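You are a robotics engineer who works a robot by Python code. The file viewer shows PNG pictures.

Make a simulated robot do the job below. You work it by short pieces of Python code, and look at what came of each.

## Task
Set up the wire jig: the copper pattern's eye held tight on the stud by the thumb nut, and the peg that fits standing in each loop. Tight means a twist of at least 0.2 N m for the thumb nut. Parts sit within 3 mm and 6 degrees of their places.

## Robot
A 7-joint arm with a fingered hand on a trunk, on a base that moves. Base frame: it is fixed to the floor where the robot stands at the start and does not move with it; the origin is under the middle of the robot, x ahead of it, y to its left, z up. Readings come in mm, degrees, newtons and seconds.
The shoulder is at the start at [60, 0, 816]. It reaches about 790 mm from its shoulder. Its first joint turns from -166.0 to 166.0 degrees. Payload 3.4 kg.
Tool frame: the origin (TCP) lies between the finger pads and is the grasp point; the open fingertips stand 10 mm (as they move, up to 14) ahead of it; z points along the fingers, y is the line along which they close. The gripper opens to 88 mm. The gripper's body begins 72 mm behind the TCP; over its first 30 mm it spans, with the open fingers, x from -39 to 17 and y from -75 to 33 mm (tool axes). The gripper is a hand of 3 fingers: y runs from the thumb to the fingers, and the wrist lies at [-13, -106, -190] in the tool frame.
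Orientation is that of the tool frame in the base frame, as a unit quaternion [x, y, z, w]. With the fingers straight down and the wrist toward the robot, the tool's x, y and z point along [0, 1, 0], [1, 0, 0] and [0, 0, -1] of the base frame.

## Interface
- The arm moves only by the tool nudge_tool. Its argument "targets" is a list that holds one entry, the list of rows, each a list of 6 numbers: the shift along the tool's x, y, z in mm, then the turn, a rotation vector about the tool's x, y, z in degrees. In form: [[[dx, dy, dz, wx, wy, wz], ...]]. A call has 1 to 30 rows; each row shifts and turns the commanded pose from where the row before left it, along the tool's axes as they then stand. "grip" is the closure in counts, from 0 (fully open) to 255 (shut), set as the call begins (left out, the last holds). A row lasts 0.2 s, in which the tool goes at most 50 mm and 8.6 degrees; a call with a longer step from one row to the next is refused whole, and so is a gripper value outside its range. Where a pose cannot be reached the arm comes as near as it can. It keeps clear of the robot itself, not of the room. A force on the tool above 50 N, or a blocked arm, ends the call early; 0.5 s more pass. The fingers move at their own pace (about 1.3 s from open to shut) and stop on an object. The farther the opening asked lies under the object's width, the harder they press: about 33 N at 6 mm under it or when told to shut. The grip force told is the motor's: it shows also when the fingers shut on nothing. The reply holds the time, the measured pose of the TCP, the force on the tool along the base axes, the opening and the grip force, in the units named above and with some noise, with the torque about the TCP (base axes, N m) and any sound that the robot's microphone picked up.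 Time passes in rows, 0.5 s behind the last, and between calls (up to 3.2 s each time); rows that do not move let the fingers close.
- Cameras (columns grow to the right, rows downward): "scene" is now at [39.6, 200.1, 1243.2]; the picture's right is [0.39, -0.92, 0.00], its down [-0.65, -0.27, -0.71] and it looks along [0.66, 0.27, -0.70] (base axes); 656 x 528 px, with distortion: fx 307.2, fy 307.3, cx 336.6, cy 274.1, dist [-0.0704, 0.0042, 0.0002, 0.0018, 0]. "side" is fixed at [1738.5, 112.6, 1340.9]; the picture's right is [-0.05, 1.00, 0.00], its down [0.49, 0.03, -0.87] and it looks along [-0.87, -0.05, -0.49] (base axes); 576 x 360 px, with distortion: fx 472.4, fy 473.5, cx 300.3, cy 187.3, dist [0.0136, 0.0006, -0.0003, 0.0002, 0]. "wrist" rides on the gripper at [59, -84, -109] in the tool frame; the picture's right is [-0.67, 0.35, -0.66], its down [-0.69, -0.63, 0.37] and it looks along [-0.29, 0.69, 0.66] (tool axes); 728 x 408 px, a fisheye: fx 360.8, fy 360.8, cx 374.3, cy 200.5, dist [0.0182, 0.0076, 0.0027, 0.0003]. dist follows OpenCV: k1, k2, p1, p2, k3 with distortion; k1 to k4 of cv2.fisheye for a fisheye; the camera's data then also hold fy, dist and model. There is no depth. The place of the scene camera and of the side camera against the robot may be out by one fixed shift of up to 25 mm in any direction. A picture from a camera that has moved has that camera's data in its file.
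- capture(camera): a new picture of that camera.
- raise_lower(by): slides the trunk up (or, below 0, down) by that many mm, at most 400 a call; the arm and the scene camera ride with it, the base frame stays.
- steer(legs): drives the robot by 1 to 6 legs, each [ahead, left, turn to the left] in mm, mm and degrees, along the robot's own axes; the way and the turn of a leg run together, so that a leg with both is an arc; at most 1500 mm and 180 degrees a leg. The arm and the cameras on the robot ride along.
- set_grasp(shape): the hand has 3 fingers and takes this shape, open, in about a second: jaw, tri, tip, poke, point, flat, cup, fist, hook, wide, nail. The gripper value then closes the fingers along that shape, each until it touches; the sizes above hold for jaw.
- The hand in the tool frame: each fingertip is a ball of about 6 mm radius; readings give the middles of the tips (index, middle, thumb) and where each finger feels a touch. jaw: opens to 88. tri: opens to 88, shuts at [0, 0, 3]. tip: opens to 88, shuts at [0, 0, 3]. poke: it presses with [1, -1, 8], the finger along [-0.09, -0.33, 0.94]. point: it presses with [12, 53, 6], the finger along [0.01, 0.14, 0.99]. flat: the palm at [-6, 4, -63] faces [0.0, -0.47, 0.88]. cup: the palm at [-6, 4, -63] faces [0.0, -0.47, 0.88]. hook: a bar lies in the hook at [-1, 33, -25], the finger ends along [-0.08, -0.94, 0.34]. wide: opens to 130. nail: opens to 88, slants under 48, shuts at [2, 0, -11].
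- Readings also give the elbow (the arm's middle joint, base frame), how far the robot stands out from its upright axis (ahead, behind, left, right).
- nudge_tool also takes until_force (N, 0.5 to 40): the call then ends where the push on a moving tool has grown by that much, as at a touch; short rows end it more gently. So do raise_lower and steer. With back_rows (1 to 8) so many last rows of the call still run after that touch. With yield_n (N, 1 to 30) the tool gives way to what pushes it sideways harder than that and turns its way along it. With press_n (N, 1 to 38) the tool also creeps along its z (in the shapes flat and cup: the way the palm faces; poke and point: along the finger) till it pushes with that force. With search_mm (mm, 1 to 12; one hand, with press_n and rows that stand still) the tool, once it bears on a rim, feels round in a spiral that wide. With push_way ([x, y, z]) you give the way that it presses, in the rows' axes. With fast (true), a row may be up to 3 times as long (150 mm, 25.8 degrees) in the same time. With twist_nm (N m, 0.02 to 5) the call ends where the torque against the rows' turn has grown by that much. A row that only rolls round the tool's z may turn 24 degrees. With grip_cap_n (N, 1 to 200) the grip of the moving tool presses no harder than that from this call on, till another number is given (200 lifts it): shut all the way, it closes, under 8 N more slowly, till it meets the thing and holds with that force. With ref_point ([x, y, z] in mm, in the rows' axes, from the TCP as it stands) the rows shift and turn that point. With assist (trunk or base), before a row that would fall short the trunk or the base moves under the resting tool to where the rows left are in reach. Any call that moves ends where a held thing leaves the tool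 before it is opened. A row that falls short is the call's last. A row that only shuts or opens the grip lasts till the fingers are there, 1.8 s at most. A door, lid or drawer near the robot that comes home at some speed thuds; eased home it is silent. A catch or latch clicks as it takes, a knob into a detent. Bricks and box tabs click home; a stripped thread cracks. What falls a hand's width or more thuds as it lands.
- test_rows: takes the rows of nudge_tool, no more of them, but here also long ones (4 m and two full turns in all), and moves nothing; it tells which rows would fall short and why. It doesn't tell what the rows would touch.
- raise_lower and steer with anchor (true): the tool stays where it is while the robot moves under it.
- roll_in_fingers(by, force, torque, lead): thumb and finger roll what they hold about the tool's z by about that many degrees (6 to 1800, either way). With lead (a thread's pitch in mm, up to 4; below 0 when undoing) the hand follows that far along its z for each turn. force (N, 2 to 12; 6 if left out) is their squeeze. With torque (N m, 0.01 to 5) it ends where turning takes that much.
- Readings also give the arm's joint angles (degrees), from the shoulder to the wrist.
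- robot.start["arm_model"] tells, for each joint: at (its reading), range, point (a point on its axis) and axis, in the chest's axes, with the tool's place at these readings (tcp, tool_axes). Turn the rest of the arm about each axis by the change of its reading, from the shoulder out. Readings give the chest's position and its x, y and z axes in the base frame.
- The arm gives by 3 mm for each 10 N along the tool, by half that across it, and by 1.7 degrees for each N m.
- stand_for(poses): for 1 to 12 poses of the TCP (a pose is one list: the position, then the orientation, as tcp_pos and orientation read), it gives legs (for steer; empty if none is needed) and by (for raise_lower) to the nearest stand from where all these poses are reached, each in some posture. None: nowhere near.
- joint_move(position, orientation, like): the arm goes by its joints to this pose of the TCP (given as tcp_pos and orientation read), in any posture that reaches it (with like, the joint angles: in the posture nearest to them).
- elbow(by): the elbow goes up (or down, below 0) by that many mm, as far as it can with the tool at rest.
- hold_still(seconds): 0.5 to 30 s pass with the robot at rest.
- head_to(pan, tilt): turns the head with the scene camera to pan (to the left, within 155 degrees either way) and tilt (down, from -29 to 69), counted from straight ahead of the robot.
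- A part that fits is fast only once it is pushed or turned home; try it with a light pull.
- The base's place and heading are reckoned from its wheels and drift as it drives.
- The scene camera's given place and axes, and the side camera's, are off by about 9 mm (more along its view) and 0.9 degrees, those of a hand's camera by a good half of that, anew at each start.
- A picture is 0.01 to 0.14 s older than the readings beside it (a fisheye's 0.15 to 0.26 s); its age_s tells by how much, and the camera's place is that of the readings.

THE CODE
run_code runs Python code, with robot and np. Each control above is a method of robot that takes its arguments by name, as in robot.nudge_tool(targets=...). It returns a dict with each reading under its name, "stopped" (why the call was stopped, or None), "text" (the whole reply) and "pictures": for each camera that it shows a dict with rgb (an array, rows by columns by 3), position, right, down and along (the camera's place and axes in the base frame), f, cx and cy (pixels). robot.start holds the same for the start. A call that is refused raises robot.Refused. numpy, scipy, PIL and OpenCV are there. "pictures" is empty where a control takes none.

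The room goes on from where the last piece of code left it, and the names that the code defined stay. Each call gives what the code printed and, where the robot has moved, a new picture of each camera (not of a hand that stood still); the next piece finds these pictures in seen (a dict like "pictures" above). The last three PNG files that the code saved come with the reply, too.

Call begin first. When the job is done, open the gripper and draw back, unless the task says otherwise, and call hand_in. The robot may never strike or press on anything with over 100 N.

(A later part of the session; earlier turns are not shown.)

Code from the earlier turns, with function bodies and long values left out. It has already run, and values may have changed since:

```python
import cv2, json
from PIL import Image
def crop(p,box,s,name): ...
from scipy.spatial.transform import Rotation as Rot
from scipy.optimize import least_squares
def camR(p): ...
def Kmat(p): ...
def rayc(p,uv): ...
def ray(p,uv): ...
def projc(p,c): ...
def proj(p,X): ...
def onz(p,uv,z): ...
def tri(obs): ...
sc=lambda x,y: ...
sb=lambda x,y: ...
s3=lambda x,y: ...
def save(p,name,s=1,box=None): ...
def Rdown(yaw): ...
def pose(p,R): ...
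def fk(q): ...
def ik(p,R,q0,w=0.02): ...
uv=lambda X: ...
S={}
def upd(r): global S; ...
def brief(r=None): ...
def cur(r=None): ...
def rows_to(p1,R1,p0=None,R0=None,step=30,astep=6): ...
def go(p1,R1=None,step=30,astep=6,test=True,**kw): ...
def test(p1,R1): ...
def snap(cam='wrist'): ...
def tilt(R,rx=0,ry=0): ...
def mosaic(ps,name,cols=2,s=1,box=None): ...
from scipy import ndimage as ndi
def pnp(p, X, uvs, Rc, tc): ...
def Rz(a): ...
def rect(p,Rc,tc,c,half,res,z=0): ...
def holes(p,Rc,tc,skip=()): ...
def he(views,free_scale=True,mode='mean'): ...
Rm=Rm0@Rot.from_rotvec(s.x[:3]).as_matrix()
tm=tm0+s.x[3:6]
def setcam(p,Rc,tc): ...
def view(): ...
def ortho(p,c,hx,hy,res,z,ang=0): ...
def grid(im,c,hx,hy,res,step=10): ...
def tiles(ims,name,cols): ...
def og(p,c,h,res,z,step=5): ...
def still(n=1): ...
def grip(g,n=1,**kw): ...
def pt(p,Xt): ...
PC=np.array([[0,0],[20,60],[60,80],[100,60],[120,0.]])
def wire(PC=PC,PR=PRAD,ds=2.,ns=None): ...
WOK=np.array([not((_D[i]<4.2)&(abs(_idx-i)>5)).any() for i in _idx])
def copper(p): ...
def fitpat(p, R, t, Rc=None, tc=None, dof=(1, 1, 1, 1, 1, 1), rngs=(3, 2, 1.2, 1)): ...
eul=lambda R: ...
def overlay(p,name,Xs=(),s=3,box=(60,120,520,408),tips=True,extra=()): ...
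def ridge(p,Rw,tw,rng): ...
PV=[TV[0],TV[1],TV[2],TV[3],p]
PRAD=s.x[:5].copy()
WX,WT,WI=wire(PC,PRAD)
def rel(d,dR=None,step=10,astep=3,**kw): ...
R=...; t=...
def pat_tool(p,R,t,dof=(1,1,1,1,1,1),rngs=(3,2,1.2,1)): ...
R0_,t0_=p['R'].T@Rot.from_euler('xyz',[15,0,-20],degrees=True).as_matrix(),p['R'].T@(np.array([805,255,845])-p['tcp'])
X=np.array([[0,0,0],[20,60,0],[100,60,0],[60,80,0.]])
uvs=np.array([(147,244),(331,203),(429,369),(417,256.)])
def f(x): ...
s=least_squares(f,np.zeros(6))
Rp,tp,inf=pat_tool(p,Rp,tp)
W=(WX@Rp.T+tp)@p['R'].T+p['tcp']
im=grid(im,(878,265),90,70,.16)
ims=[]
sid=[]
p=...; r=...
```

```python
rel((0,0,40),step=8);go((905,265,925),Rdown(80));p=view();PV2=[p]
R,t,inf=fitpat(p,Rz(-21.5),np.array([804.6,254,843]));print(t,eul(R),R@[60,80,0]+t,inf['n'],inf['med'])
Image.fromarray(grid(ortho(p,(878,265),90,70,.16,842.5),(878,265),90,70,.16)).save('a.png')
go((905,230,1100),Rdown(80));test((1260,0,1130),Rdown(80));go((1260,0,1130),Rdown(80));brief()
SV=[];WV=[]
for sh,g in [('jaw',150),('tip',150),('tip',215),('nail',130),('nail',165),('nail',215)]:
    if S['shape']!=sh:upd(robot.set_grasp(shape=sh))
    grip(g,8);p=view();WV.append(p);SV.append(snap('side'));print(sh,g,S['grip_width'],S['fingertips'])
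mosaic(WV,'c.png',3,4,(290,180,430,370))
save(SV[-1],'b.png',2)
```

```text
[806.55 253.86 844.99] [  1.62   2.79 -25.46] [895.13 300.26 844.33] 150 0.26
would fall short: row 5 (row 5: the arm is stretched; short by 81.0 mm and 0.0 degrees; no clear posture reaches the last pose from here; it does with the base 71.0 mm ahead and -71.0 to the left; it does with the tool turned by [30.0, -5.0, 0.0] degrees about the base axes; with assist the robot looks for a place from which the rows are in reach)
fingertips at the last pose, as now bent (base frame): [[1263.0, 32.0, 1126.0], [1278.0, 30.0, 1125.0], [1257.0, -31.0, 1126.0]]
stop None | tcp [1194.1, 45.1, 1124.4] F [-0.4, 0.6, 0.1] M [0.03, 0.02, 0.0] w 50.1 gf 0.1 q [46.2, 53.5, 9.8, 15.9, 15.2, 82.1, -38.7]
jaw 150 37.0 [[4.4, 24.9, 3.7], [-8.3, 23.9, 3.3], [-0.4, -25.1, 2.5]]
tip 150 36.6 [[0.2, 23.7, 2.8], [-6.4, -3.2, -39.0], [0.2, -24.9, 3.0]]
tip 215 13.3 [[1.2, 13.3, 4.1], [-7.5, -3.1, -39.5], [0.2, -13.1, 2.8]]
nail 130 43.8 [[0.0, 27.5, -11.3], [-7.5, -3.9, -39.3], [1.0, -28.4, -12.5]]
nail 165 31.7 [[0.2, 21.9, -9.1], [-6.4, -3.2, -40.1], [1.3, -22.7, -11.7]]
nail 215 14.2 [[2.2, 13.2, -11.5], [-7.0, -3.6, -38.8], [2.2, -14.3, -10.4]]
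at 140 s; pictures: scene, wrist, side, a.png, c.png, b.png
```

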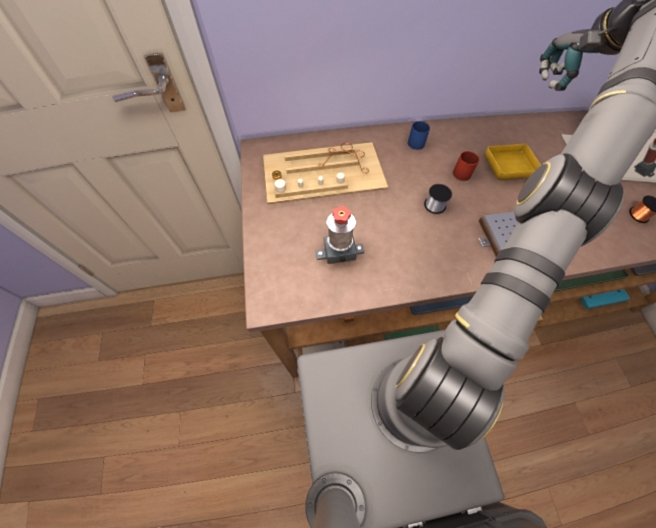

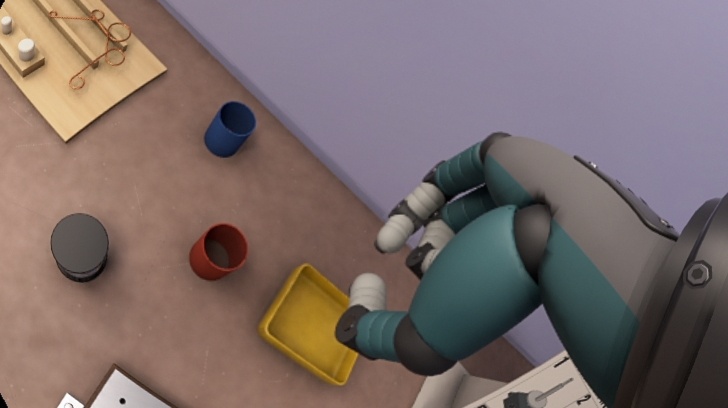

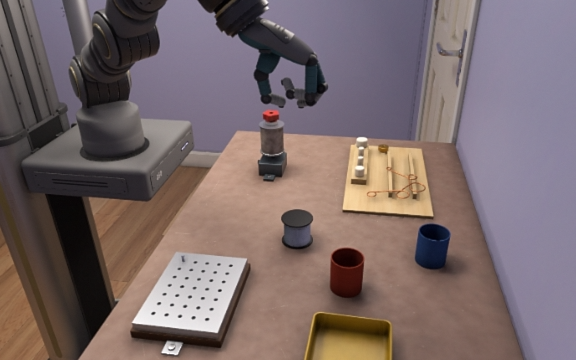

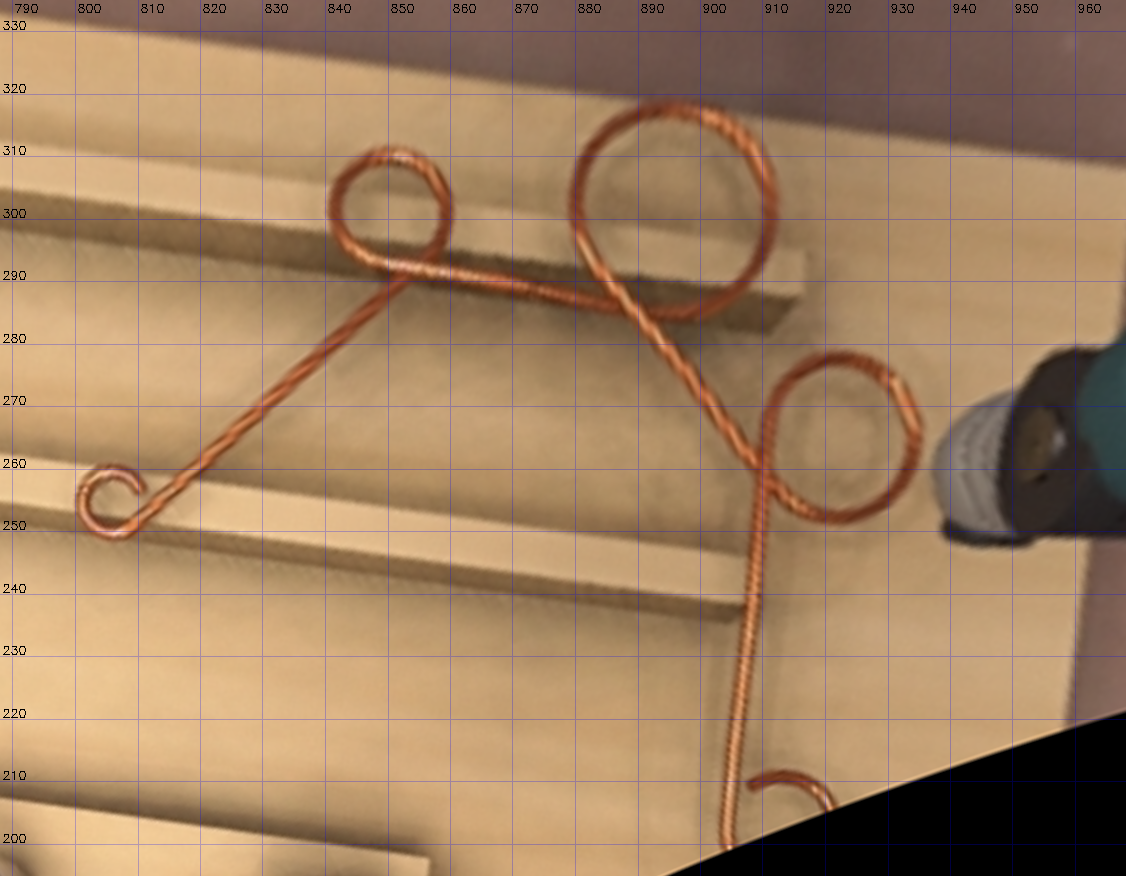

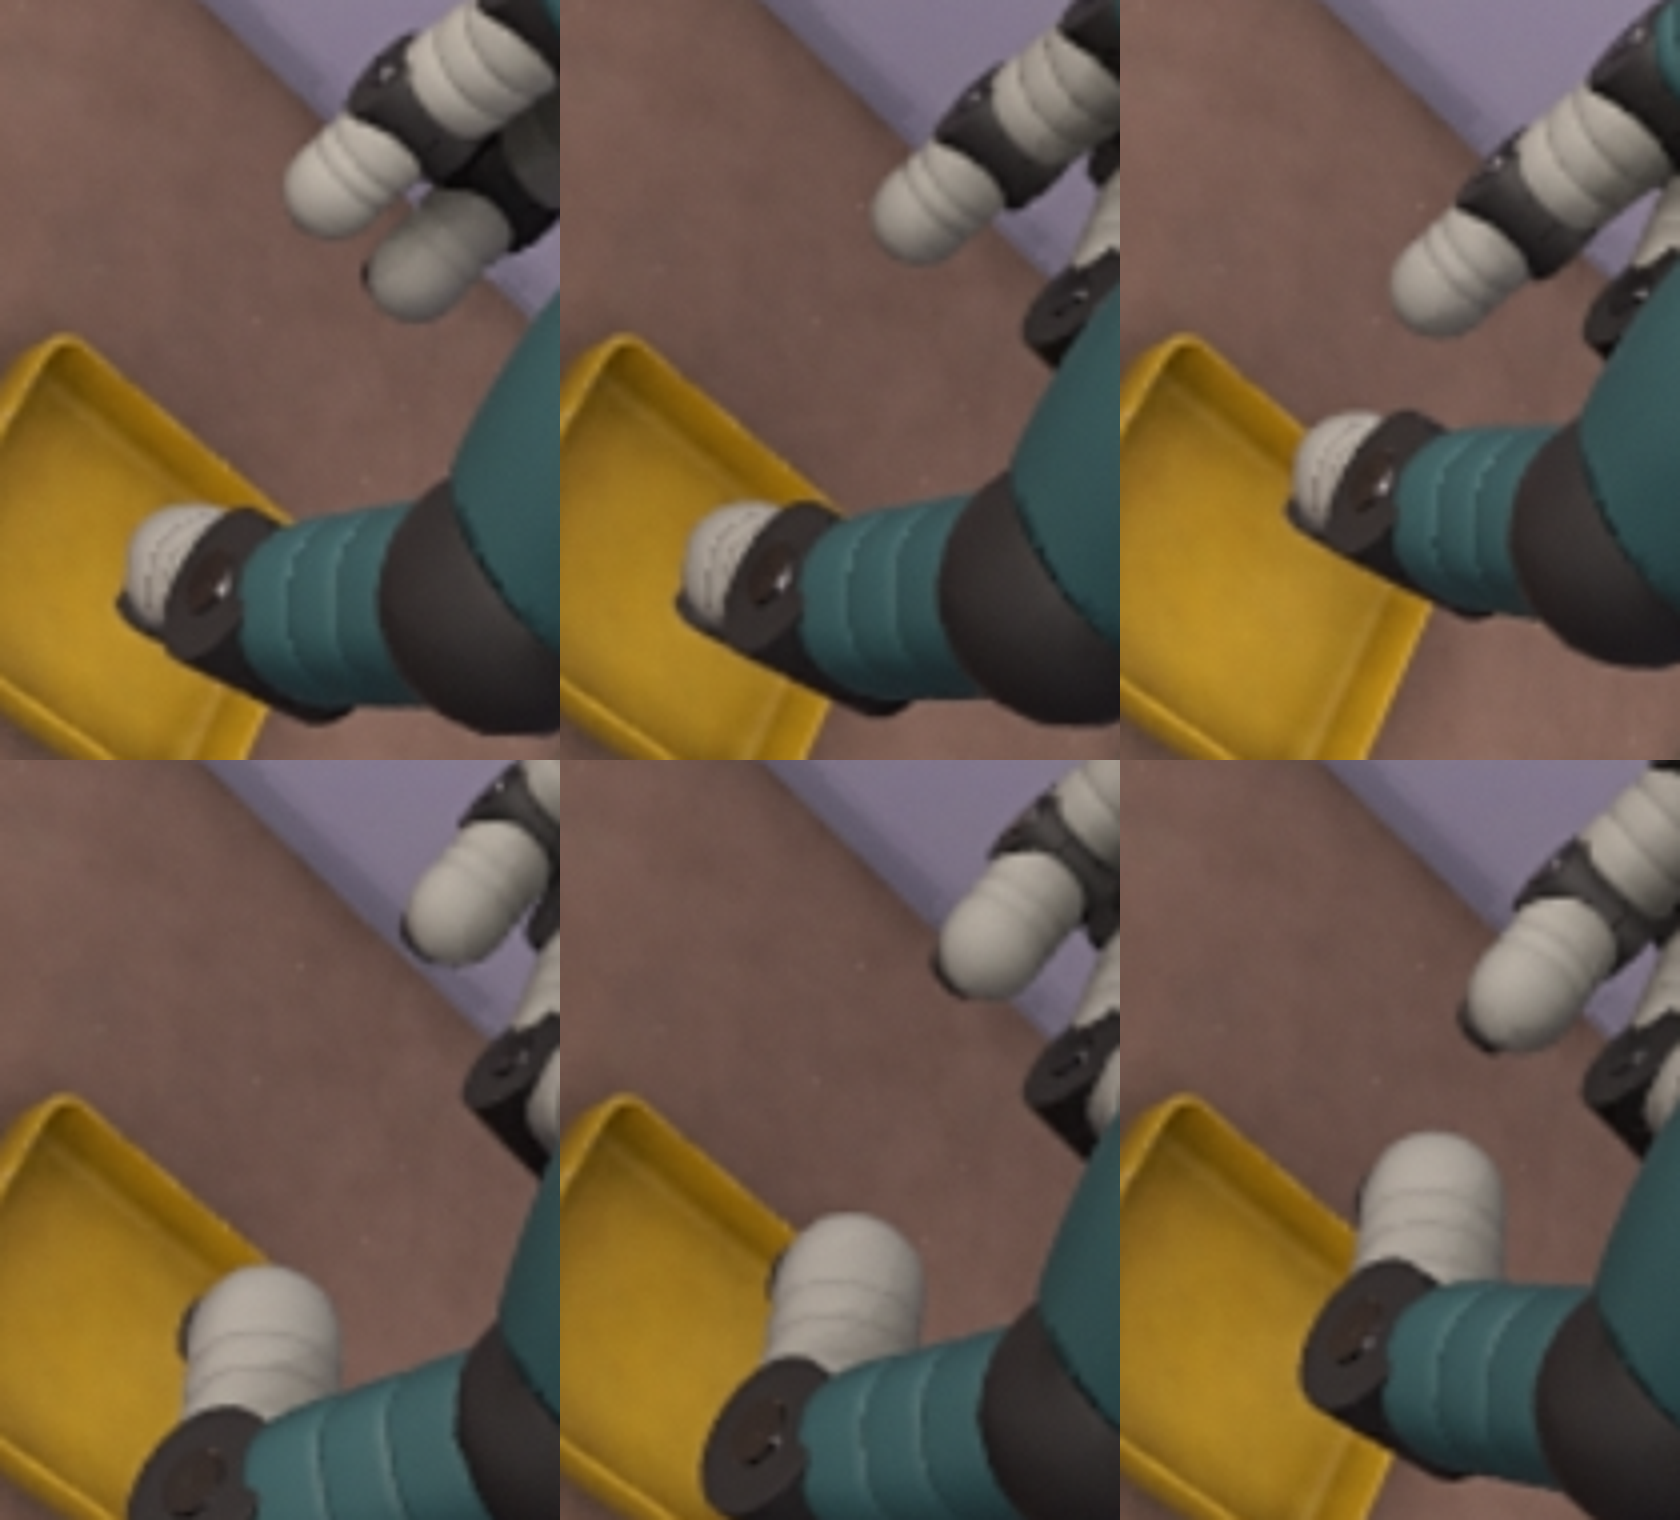

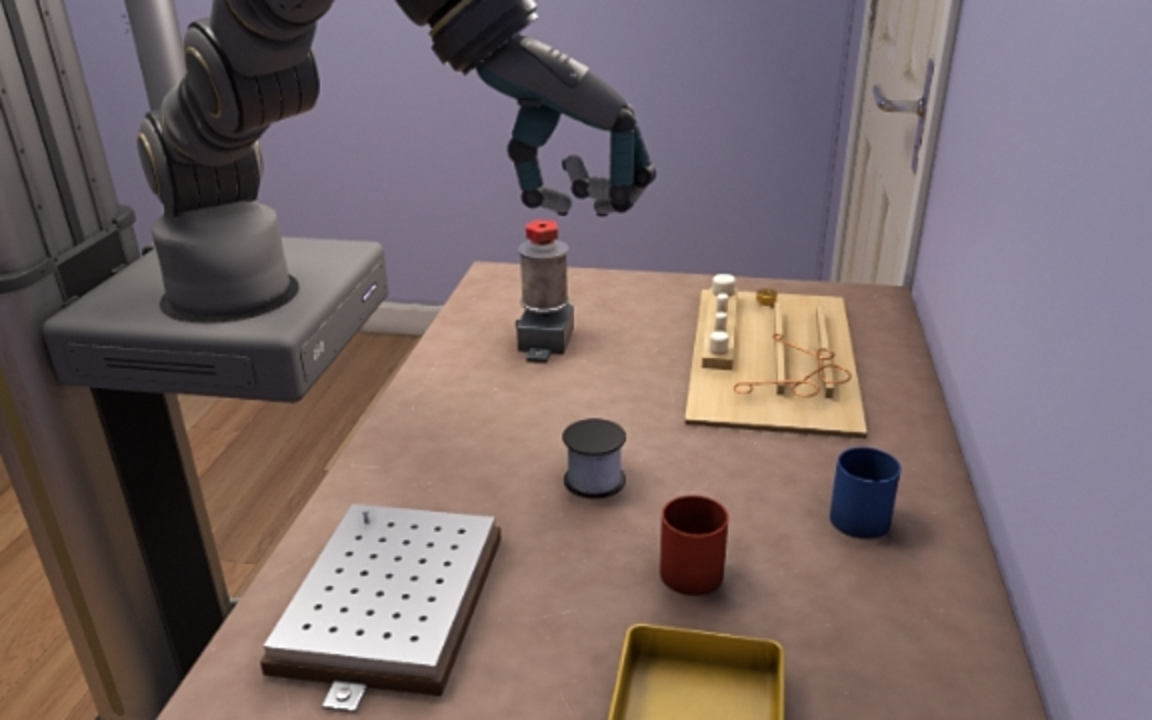

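```python
mosaic(SV,'a.png',3,7,(250,50,335,120))
print(Rot.from_matrix(cur()[1]@Rdown(0).T).as_euler('xyz',degrees=True))
```

```text
[ 0.    0.   80.02]
at 140 s; pictures: a.png
```

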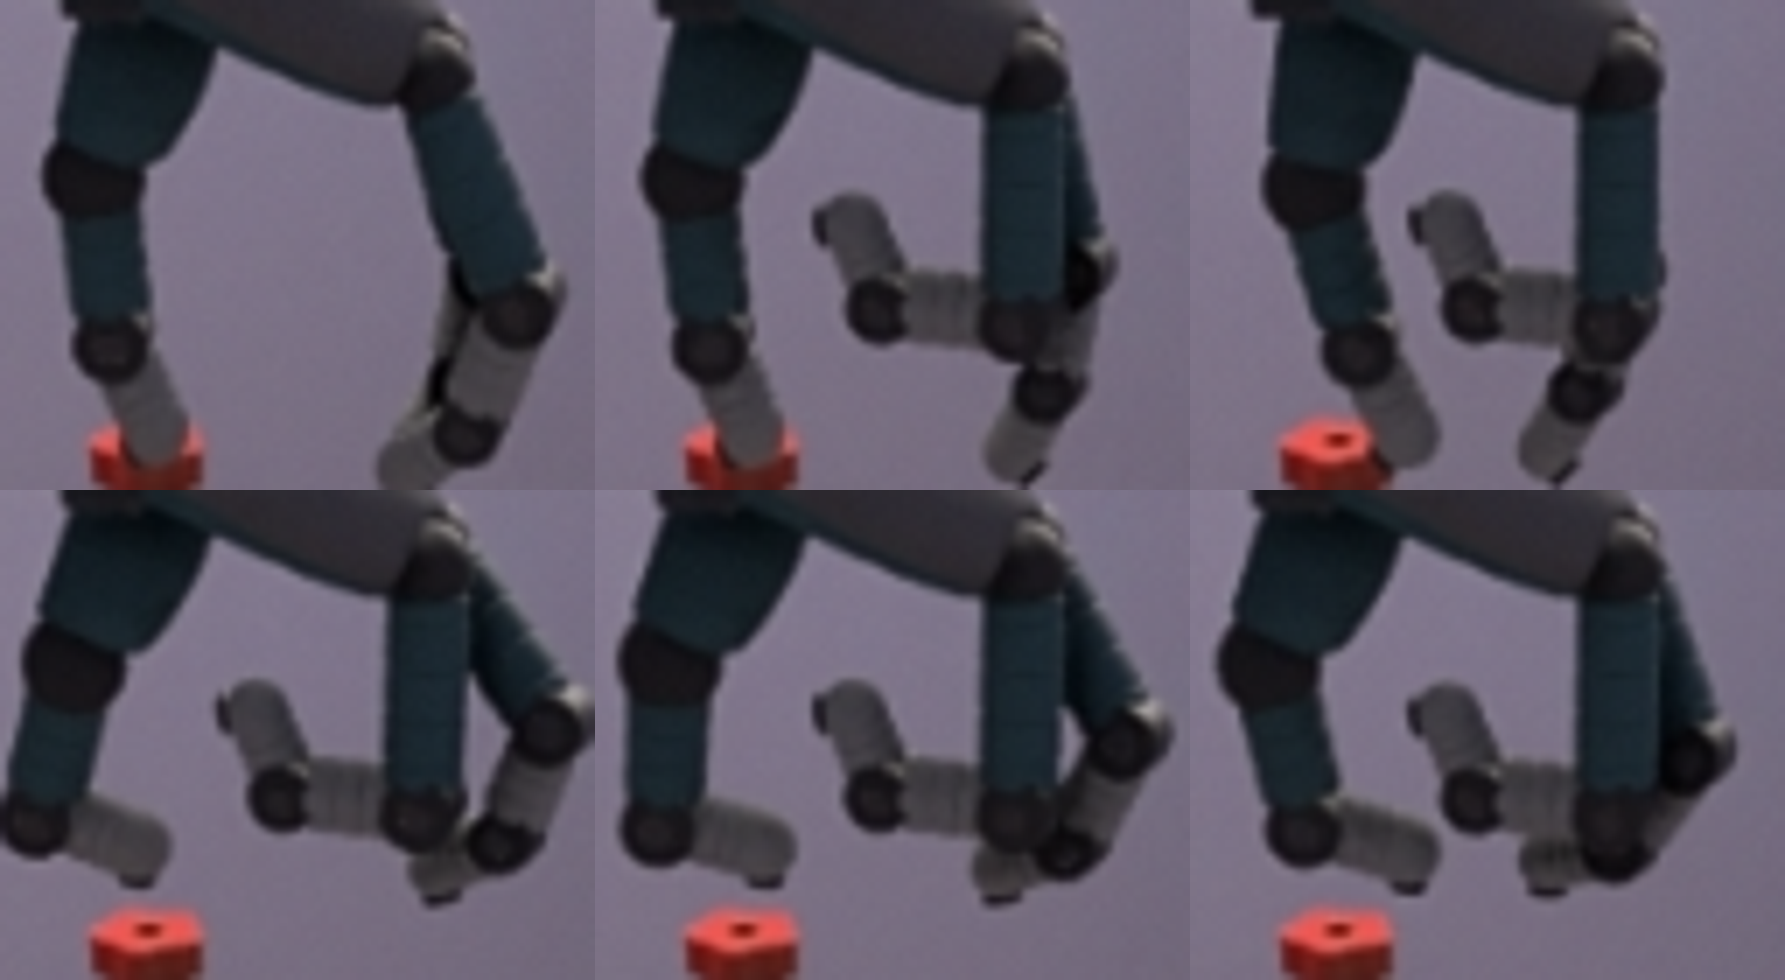

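```python
def ridge(p,Rw,tw,rng):
    C=copper(p);N=np.cross(WT,[0,0,1.]);s=np.arange(-rng-3,rng+3.01,.1);out=[]
    for i in np.where(WOK)[0]:
        u=projc(p,np.array([WX[i],WX[i]+.1*WT[i]])@Rw.T+tw);d=u[1]-u[0];d/=np.linalg.norm(d);n=np.array([-d[1],d[0]])
        k=p['f']/np.linalg.norm(Rw@WX[i]+tw);pr=0
        if not(8<u[0,0]<720 and 8<u[0,1]<400):continue
        for t in(-.7,0,.7):
            v=u[0]+k*(t*d+s[:,None]*n);pr=pr+ndi.map_coordinates(C,[v[:,1],v[:,0]],order=1,mode='nearest')/3
        g=np.gradient(ndi.gaussian_filter1d(pr,2))*10;best=(0,)
        for w in range(18,32):
            sc=np.minimum(g[:-w],-g[w:])+.3*(g[:-w]-g[w:]);sc[abs((s[:-w]+s[w:])/2)>rng]=0;j=sc.argmax()
            if sc[j]>best[0]:best=(sc[j],j,w)
        if best[0]<0.08:continue
        _,j,w=best
        if pr[j:j+w].max()<0.16:continue
        a=j-3+g[max(j-3,0):j+4].argmax();b=j+w-3+(-g[j+w-3:j+w+4]).argmax()
        out.append((i,*(u[0]+k*n*(s[a]+s[b])/2),*n,s[b]-s[a]))
    o=np.array(out);ridge.w=np.median(o[:,5]);return o[:,0].astype(int),o[:,1:3],o[:,3:5]
allv=[(q,-8.7,(808.5,227.5,843)) for q in PV]+[(PV2[0],-25.4,(806,254,843))]
def zprof(z):
    # z: eye, (start,end) of each of the four loops
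    Z=np.zeros(len(WI));Z[WI==0]=z[0];e=z[0]
    for k in range(1,5):
        a,b=z[2*k-1],z[2*k];m=WI==9+k;Z[m]=np.linspace(e,a,m.sum()+2)[1:-1];m=WI==k;Z[m]=np.linspace(a,b,m.sum());e=b
    return Z
obs=[]
for q,a,t in allv:
    R,t,inf=fitpat(q,Rz(a),np.array(t,float),dof=(1,1,1,0,0,1));obs.append((R,t,inf));print(t,eul(R),inf['n'],inf['med'],ridge.w)
def f(x):
    X,_,_=wire(PC,x[:5]);X[:,2]=zprof(np.r_[0,x[5:13]]);o=[]
    for k,((q,_,_),(R,t,inf)) in enumerate(zip(allv,obs)):
        y=x[13+4*k:17+4*k];o+=list(((proj(q,X[inf['i']]@(Rz(y[3])@R).T+t+y[:3])-inf['u'])*inf['nn']).sum(1))
    return np.array(o)
s=least_squares(f,np.r_[PRAD,np.zeros(8+4*len(allv))],loss='cauchy',f_scale=.3);print(s.x[:5],s.x[5:13],np.median(abs(s.fun)));print(np.array([o[1] for o in obs])+s.x[13:].reshape(-1,4)[:,:3])
```

```text
[808.61 227.23 842.88] [ 0.    0.   -8.99] 174 0.42 2.7000000000000024
[808.3  227.16 844.95] [ 0.    0.   -8.58] 134 0.24 2.5000000000000018
[807.48 227.27 844.77] [ 0.    0.   -8.65] 127 0.29 2.2000000000000024
[808.57 227.89 842.72] [ 0.    0.   -8.83] 149 0.4 2.600000000000002
[809.09 227.24 845.07] [ 0.    0.   -8.62] 118 0.31 2.200000000000002
[806.16 254.42 843.69] [  0.     0.   -25.84] 160 0.43 2.400000000000002
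[ 4.77  8.83 15.68 12.08  8.74] [ 0.96  4.12  0.13  3.8  -1.58  2.04 -3.   -2.86] 0.12225254155349885
[[808.65 227.17 842.46]
 [808.29 227.43 842.84]
 [807.91 228.04 842.  ]
 [808.49 227.84 841.8 ]
 [809.04 227.27 843.26]
 [806.06 254.59 842.7 ]]
at 140 s; pictures: none, as the robot has not moved
```

```python
PRAD=np.array([4.77,8.78,15.7,12.15,8.75]);WX,WT,WI=wire(PC,PRAD);WX[:,2]=zprof([0,0,3.5,0,3.5,0,3.5,0,0])
for q,a,t in allv:
    R,t,inf=fitpat(q,Rz(a),np.array(t,float));print(t,eul(R),R@[60,80,1.75]+t,inf['n'],inf['med'])
PR_,Pt_=R,t
# pinch axis in the pattern frame
TH_=np.array([58.9,55.6,1.75]);IX_=np.array([61.0,102.8,1.75]);GM=(TH_+IX_)/2
def grasp_target(R,t,tipmid,up=2.0):
    a=R@(IX_-TH_);yaw=np.degrees(np.arctan2(a[1],a[0]));Rt=Rdown(yaw)
    return R@GM+t+[0,0,up]-Rt@tipmid,Rt,yaw
def safe(p1,R1):
    t=robot.test_rows(targets=[rows_to(p1,R1,step=100,astep=20)])['text']
    if not t.startswith('every row'):print(t);raise RuntimeError('not in reach')
def sgo(p1,R1=None,**kw):
    if R1 is None:R1=cur()[1]
    safe(p1,R1);return go(p1,R1,**kw)
grip(128,4)
g,Rg,yaw=grasp_target(PR_,Pt_,np.array([.7,-.4,-10.6]));print(g,yaw)
sgo((950,150,1050),Rdown(70));sgo(g+[0,0,80],Rg);safe(g-[0,0,3],Rg);sgo(g+[0,0,22],Rg,step=12)
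p=view();R,t,inf=fitpat(p,PR_,Pt_);print(t,eul(R),inf['n'],inf['med'],S['fingertips'],S['grip_width'])
g,Rg,yaw=grasp_target(R,t,np.array([.7,-.4,-10.6]));print(g-p['tcp'],yaw,eul(p['R']@Rdown(0).T));brief()
overlay(p,'a.png',[WX@R.T+t],box=(100,120,520,408));
```

```text
[808.58 227.21 842.37] [ 1.11  1.27 -8.95] [880.34 296.84 844.34] 177 0.15
[808.31 227.34 843.61] [ 0.97  1.92 -8.61] [879.67 297.41 844.71] 136 0.19
[807.93 228.08 842.  ] [ 1.28  1.57 -8.7 ] [879.41 298.01 843.89] 140 0.22
[808.49 227.88 841.88] [ 1.11  1.55 -8.83] [880.12 297.66 843.55] 150 0.14
[809.05 227.25 843.57] [ 1.12  1.67 -8.71] [880.54 297.18 845.13] 122 0.22
[806.06 254.62 842.78] [  1.11   1.55 -25.9 ] [895.02 300.3  844.45] 165 0.17
[895.43 299.62 835.84] 61.519593117314415
would fall short: row 3 (row 3: the arm is stretched; short by 5.0 mm and 0.0 degrees; the last pose is in reach with the trunk moved by 50.0 mm; with assist the robot looks for a place from which the rows are in reach)
fingertips at the last pose, as now bent (base frame): [[907.0, 324.0, 925.0], [899.0, 294.0, 953.0], [881.0, 275.0, 926.0]]
Traceback (most recent call last):
  File "code28", line 19, in <module>
    sgo((950,150,1050),Rdown(70));sgo(g+[0,0,80],Rg);safe(g-[0,0,3],Rg);sgo(g+[0,0,22],Rg,step=12)
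                                  ~~~^^^^^^^^^^^^^^^
  File "code28", line 16, in sgo
    safe(p1,R1);return go(p1,R1,**kw)
    ~~~~^^^^^^^
  File "code28", line 13, in safe
    if not t.startswith('every row'):print(t);raise RuntimeError('not in reach')
                                              ^^^^^^^^^^^^^^^^^^^^^^^^^^^^^^^^^^
RuntimeError: not in reach
at 144 s; pictures: scene, wrist, side
```

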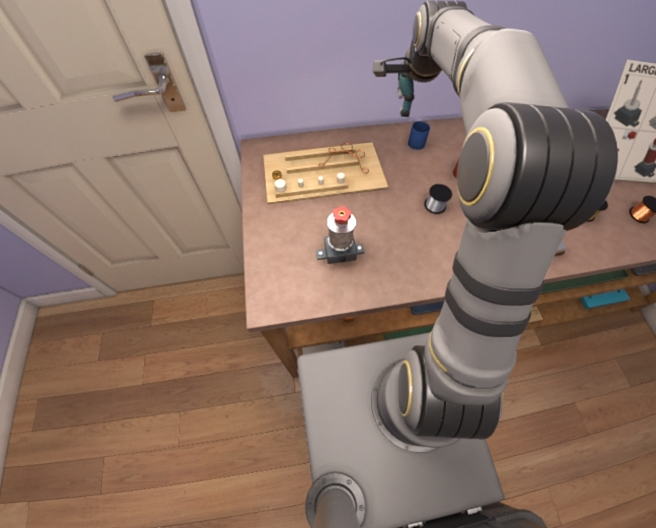

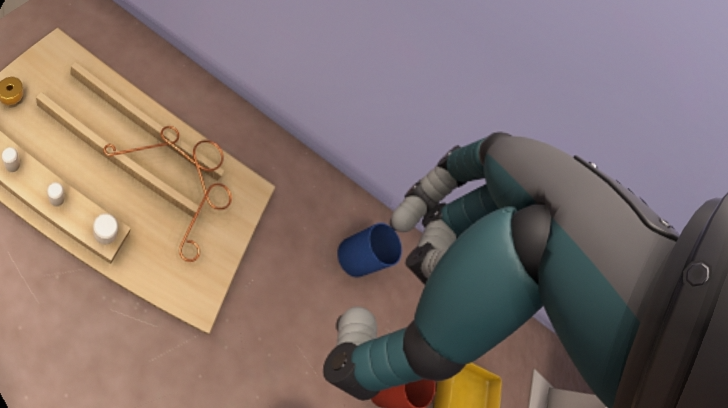

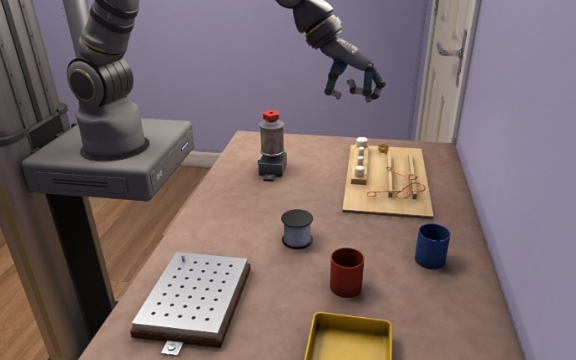

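```python
sgo((1230,-150,1080),Rdown(30));sgo((1290,-400,1080),Rdown(-5));print(S['stands out'],S['joint angles'])
p=snap('scene');save(p,'a.png',3,(220,230,540,420))
save(snap('side'),'b.png',4,(0,200,200,360))
print('edge',onz(p,[(247,327),(470,296)],822),'leg',onz(p,[(296,377)],0),S['robot x, y, heading'])
```

```text
[266.0, 270.0, 257.0, 560.0] [59.2, 13.3, -31.5, 88.6, 10.4, 43.2, -5.6]
edge [[ 518.76 -137.28  822.  ]
 [1003.61 -221.08  822.  ]] leg [[ 533.33 -106.21    0.  ]] [776.1, -428.3, 82.0]
at 150 s; pictures: scene, wrist, side, a.png, b.png
```

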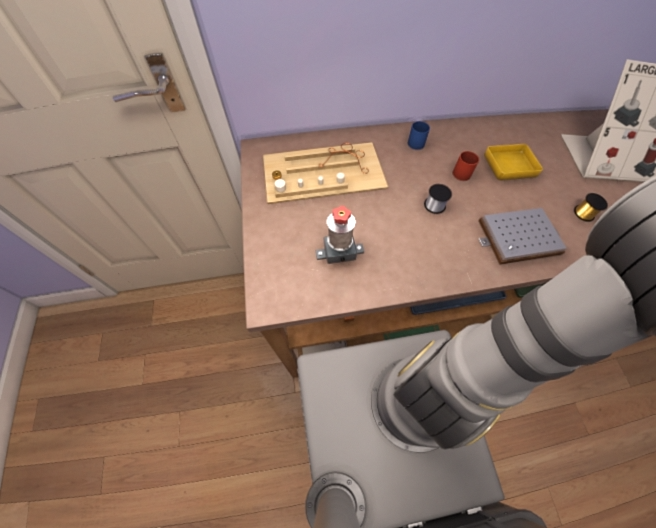

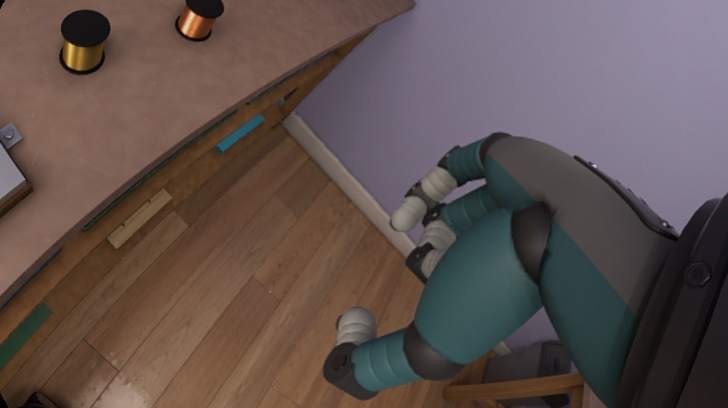

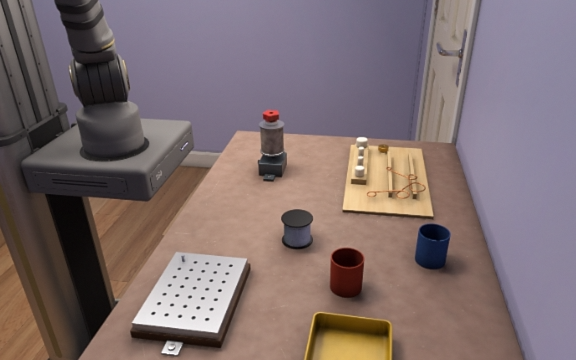

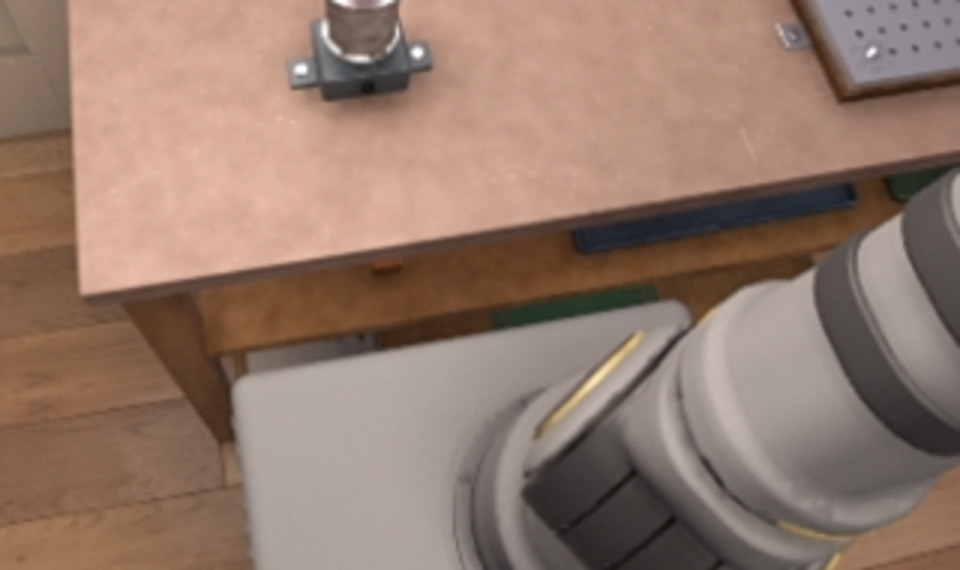

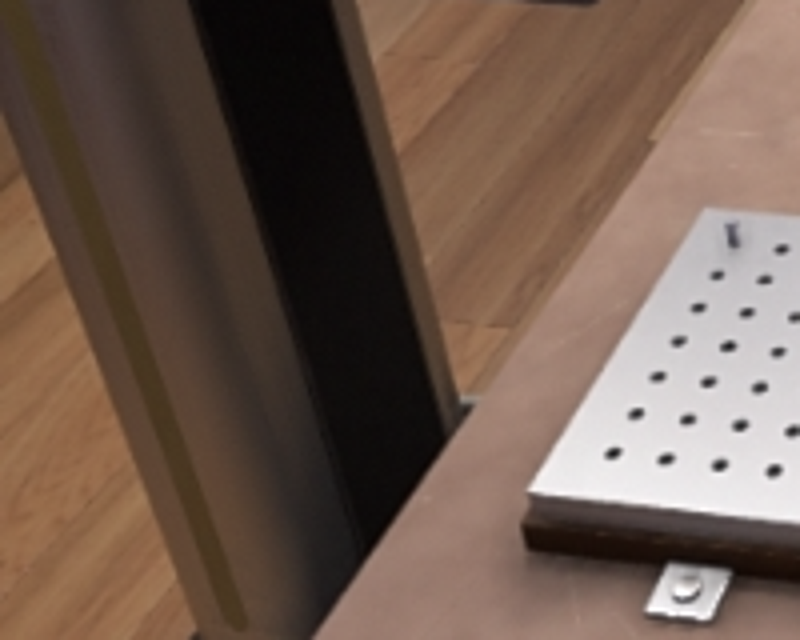

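```python
sgo((1200,-120,1080),Rdown(35));sgo((930,200,1000),Rdown(65));brief()
for pit in (0,2.5,5):
    for dz in (0,25,45):
        R_=tilt(Rg,-pit,0);print(pit,dz,R_[:,2],robot.test_rows(targets=[rows_to(g+[0,0,dz],R_,step=100,astep=20)])['text'][:90].split('\n')[0])
```

```text
stop None | tcp [927.8, 198.9, 998.2] F [0.5, -0.3, 0.2] M [-0.01, 0.0, 0.01] w 43.2 gf 0.1 q [7.0, 33.9, 2.4, 72.4, -13.9, 38.2, 19.7]
0 0 [ 0.  0. -1.] every row is in reach
0 25 [ 0.  0. -1.] every row is in reach
0 45 [ 0.  0. -1.] every row is in reach
2.5 0 [ 0.02  0.04 -1.  ] every row is in reach
2.5 25 [ 0.02  0.04 -1.  ] every row is in reach
2.5 45 [ 0.02  0.04 -1.  ] every row is in reach
5 0 [ 0.04  0.08 -1.  ] every row is in reach
5 25 [ 0.04  0.08 -1.  ] every row is in reach
5 45 [ 0.04  0.08 -1.  ] every row is in reach
at 157 s; pictures: scene, wrist, side
```

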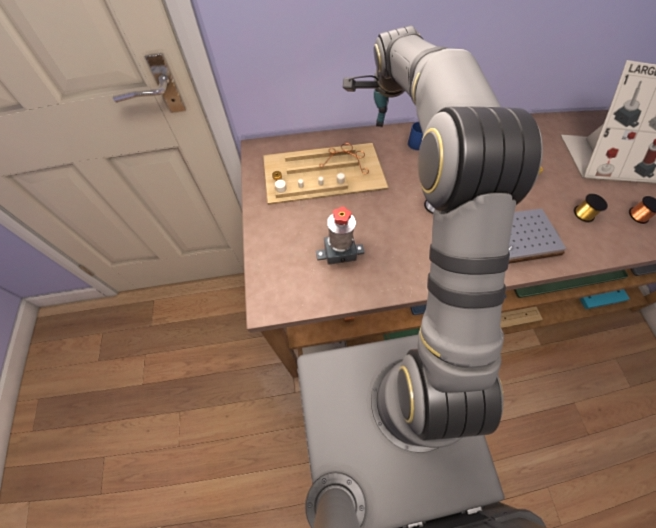

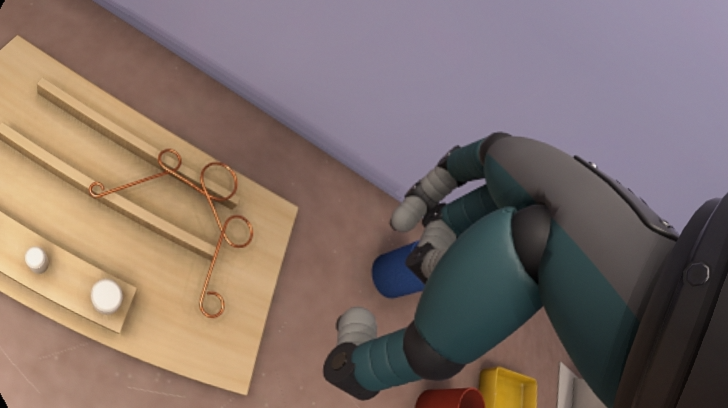

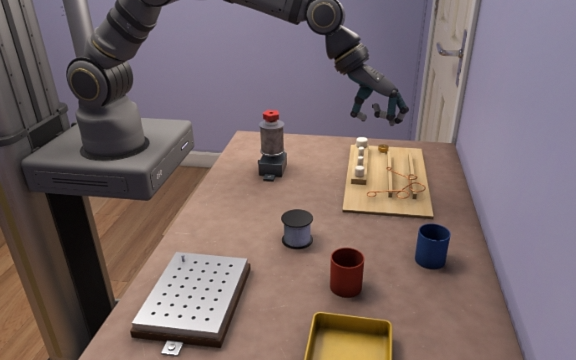

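```python
def grasp_target(R,t,tipmid,up=1.5,pit=3):
    a=R@(IX_-TH_);yaw=np.degrees(np.arctan2(a[1],a[0]));Rt=tilt(Rdown(yaw),-pit,0)
    return R@GM+t+[0,0,up]-Rt@tipmid,Rt,yaw
TM=np.array([.7,-.4,-10.6])
g,Rg,yaw=grasp_target(PR_,Pt_,TM)
sgo(g+[-5,-30,60],Rg);sgo(g+[0,0,22],Rg,step=12)
p=view();R,t,inf=fitpat(p,PR_,Pt_);print(t,eul(R),inf['n'],inf['med'],S['fingertips'],S['grip_width'])
g,Rg,yaw=grasp_target(R,t,TM);print(g-p['tcp'],yaw,eul(p['R']@Rg.T));brief()
overlay(p,'a.png',[WX@R.T+t],box=(100,120,520,408));
```

```text
[805.34 254.56 844.34] [  0.29   1.16 -25.81] 106 0.21 [[-0.4, 27.3, -12.0], [-7.0, -3.6, -38.8], [0.9, -28.2, -11.3]] 43.2
[ -2.05  -1.03 -23.81] 61.638343381135684 [-0.11  0.   -0.15]
stop None | tcp [896.6, 300.5, 860.1] F [0.7, 0.7, 0.1] M [0.03, 0.0, -0.03] w 43.2 gf 0.2 q [-2.0, 72.6, -3.6, 32.5, -17.3, 38.9, 32.5]
at 161 s; pictures: scene, wrist, side, a.png
```

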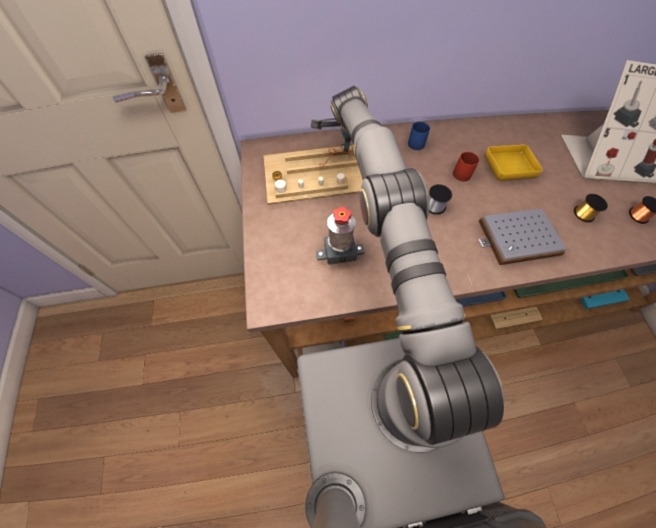

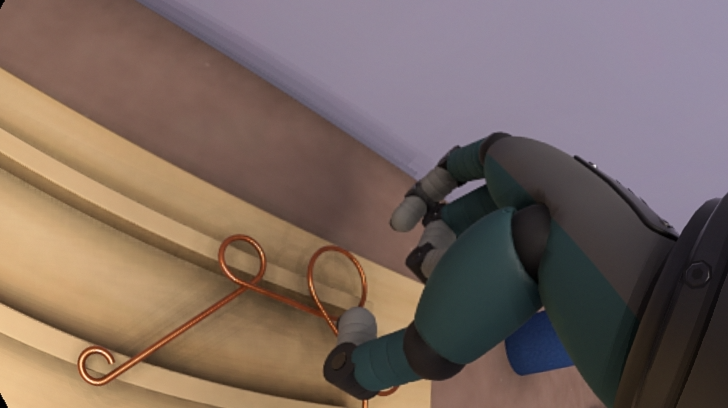

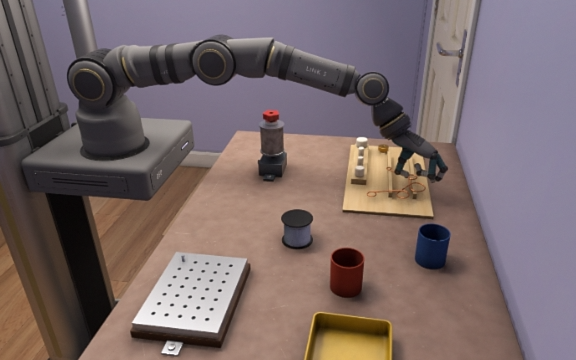

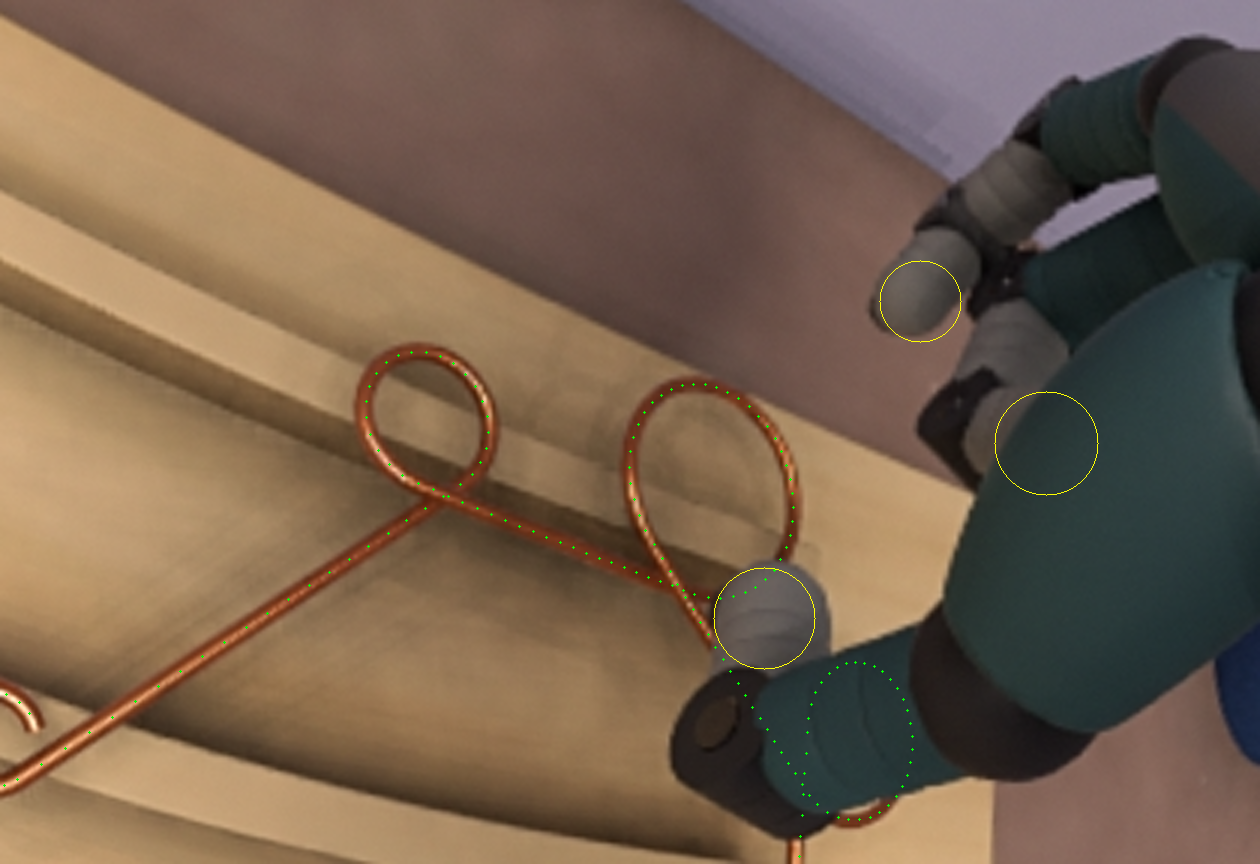

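```python
rel((-2,-1,-8),step=5);rel((0,0,-15.8),step=4,until_force=2.5)
def chk(name='a.png',R0=None,t0=None,box=(60,140,500,408)):
    global p,R,t
    p=view();R,t,inf=fitpat(p,R if R0 is None else R0,t if t0 is None else t0)
    tt=lambda x:p['R'].T@(R@np.array(x)+t-p['tcp'])
    print('eye',t,eul(R),inf['n'],inf['med'],'| in tool: top',tt([60.7,95.7,1.9]),'X',tt([59.3,63.4,1.75]),'eye',tt([0,0,0]))
    print('  tips',S['fingertips'],'w',S['grip_width'],'gf',S['gripper_force'],'touch',S.get('touch'),'F',S.get('mean force'))
    return overlay(p,name,[WX@R.T+t],box=box)
chk();brief()
save(snap('side'),'b.png',8,(350,130,460,220))
```

```text
eye [805.44 254.19 844.07] [  0.93   1.65 -25.83] 119 0.2 | in tool: top [ 0.56 16.07 -7.65] X [  0.47 -16.24  -8.65] eye [ 56.81 -82.27 -10.98]
  tips [[-0.4, 27.3, -12.0], [-7.0, -3.6, -38.8], [0.9, -28.2, -11.3]] w 43.2 gf 0.1 touch None F [-0.07, 0.09, -0.5]
stop None | tcp [893.5, 299.1, 836.8] F [-0.3, -0.4, -0.9] M [-0.01, -0.02, 0.01] w 43.2 gf 0.1 q [-2.5, 74.4, -4.4, 33.4, -17.6, 36.3, 34.1]
at 164 s; pictures: scene, wrist, side, a.png, b.png
```

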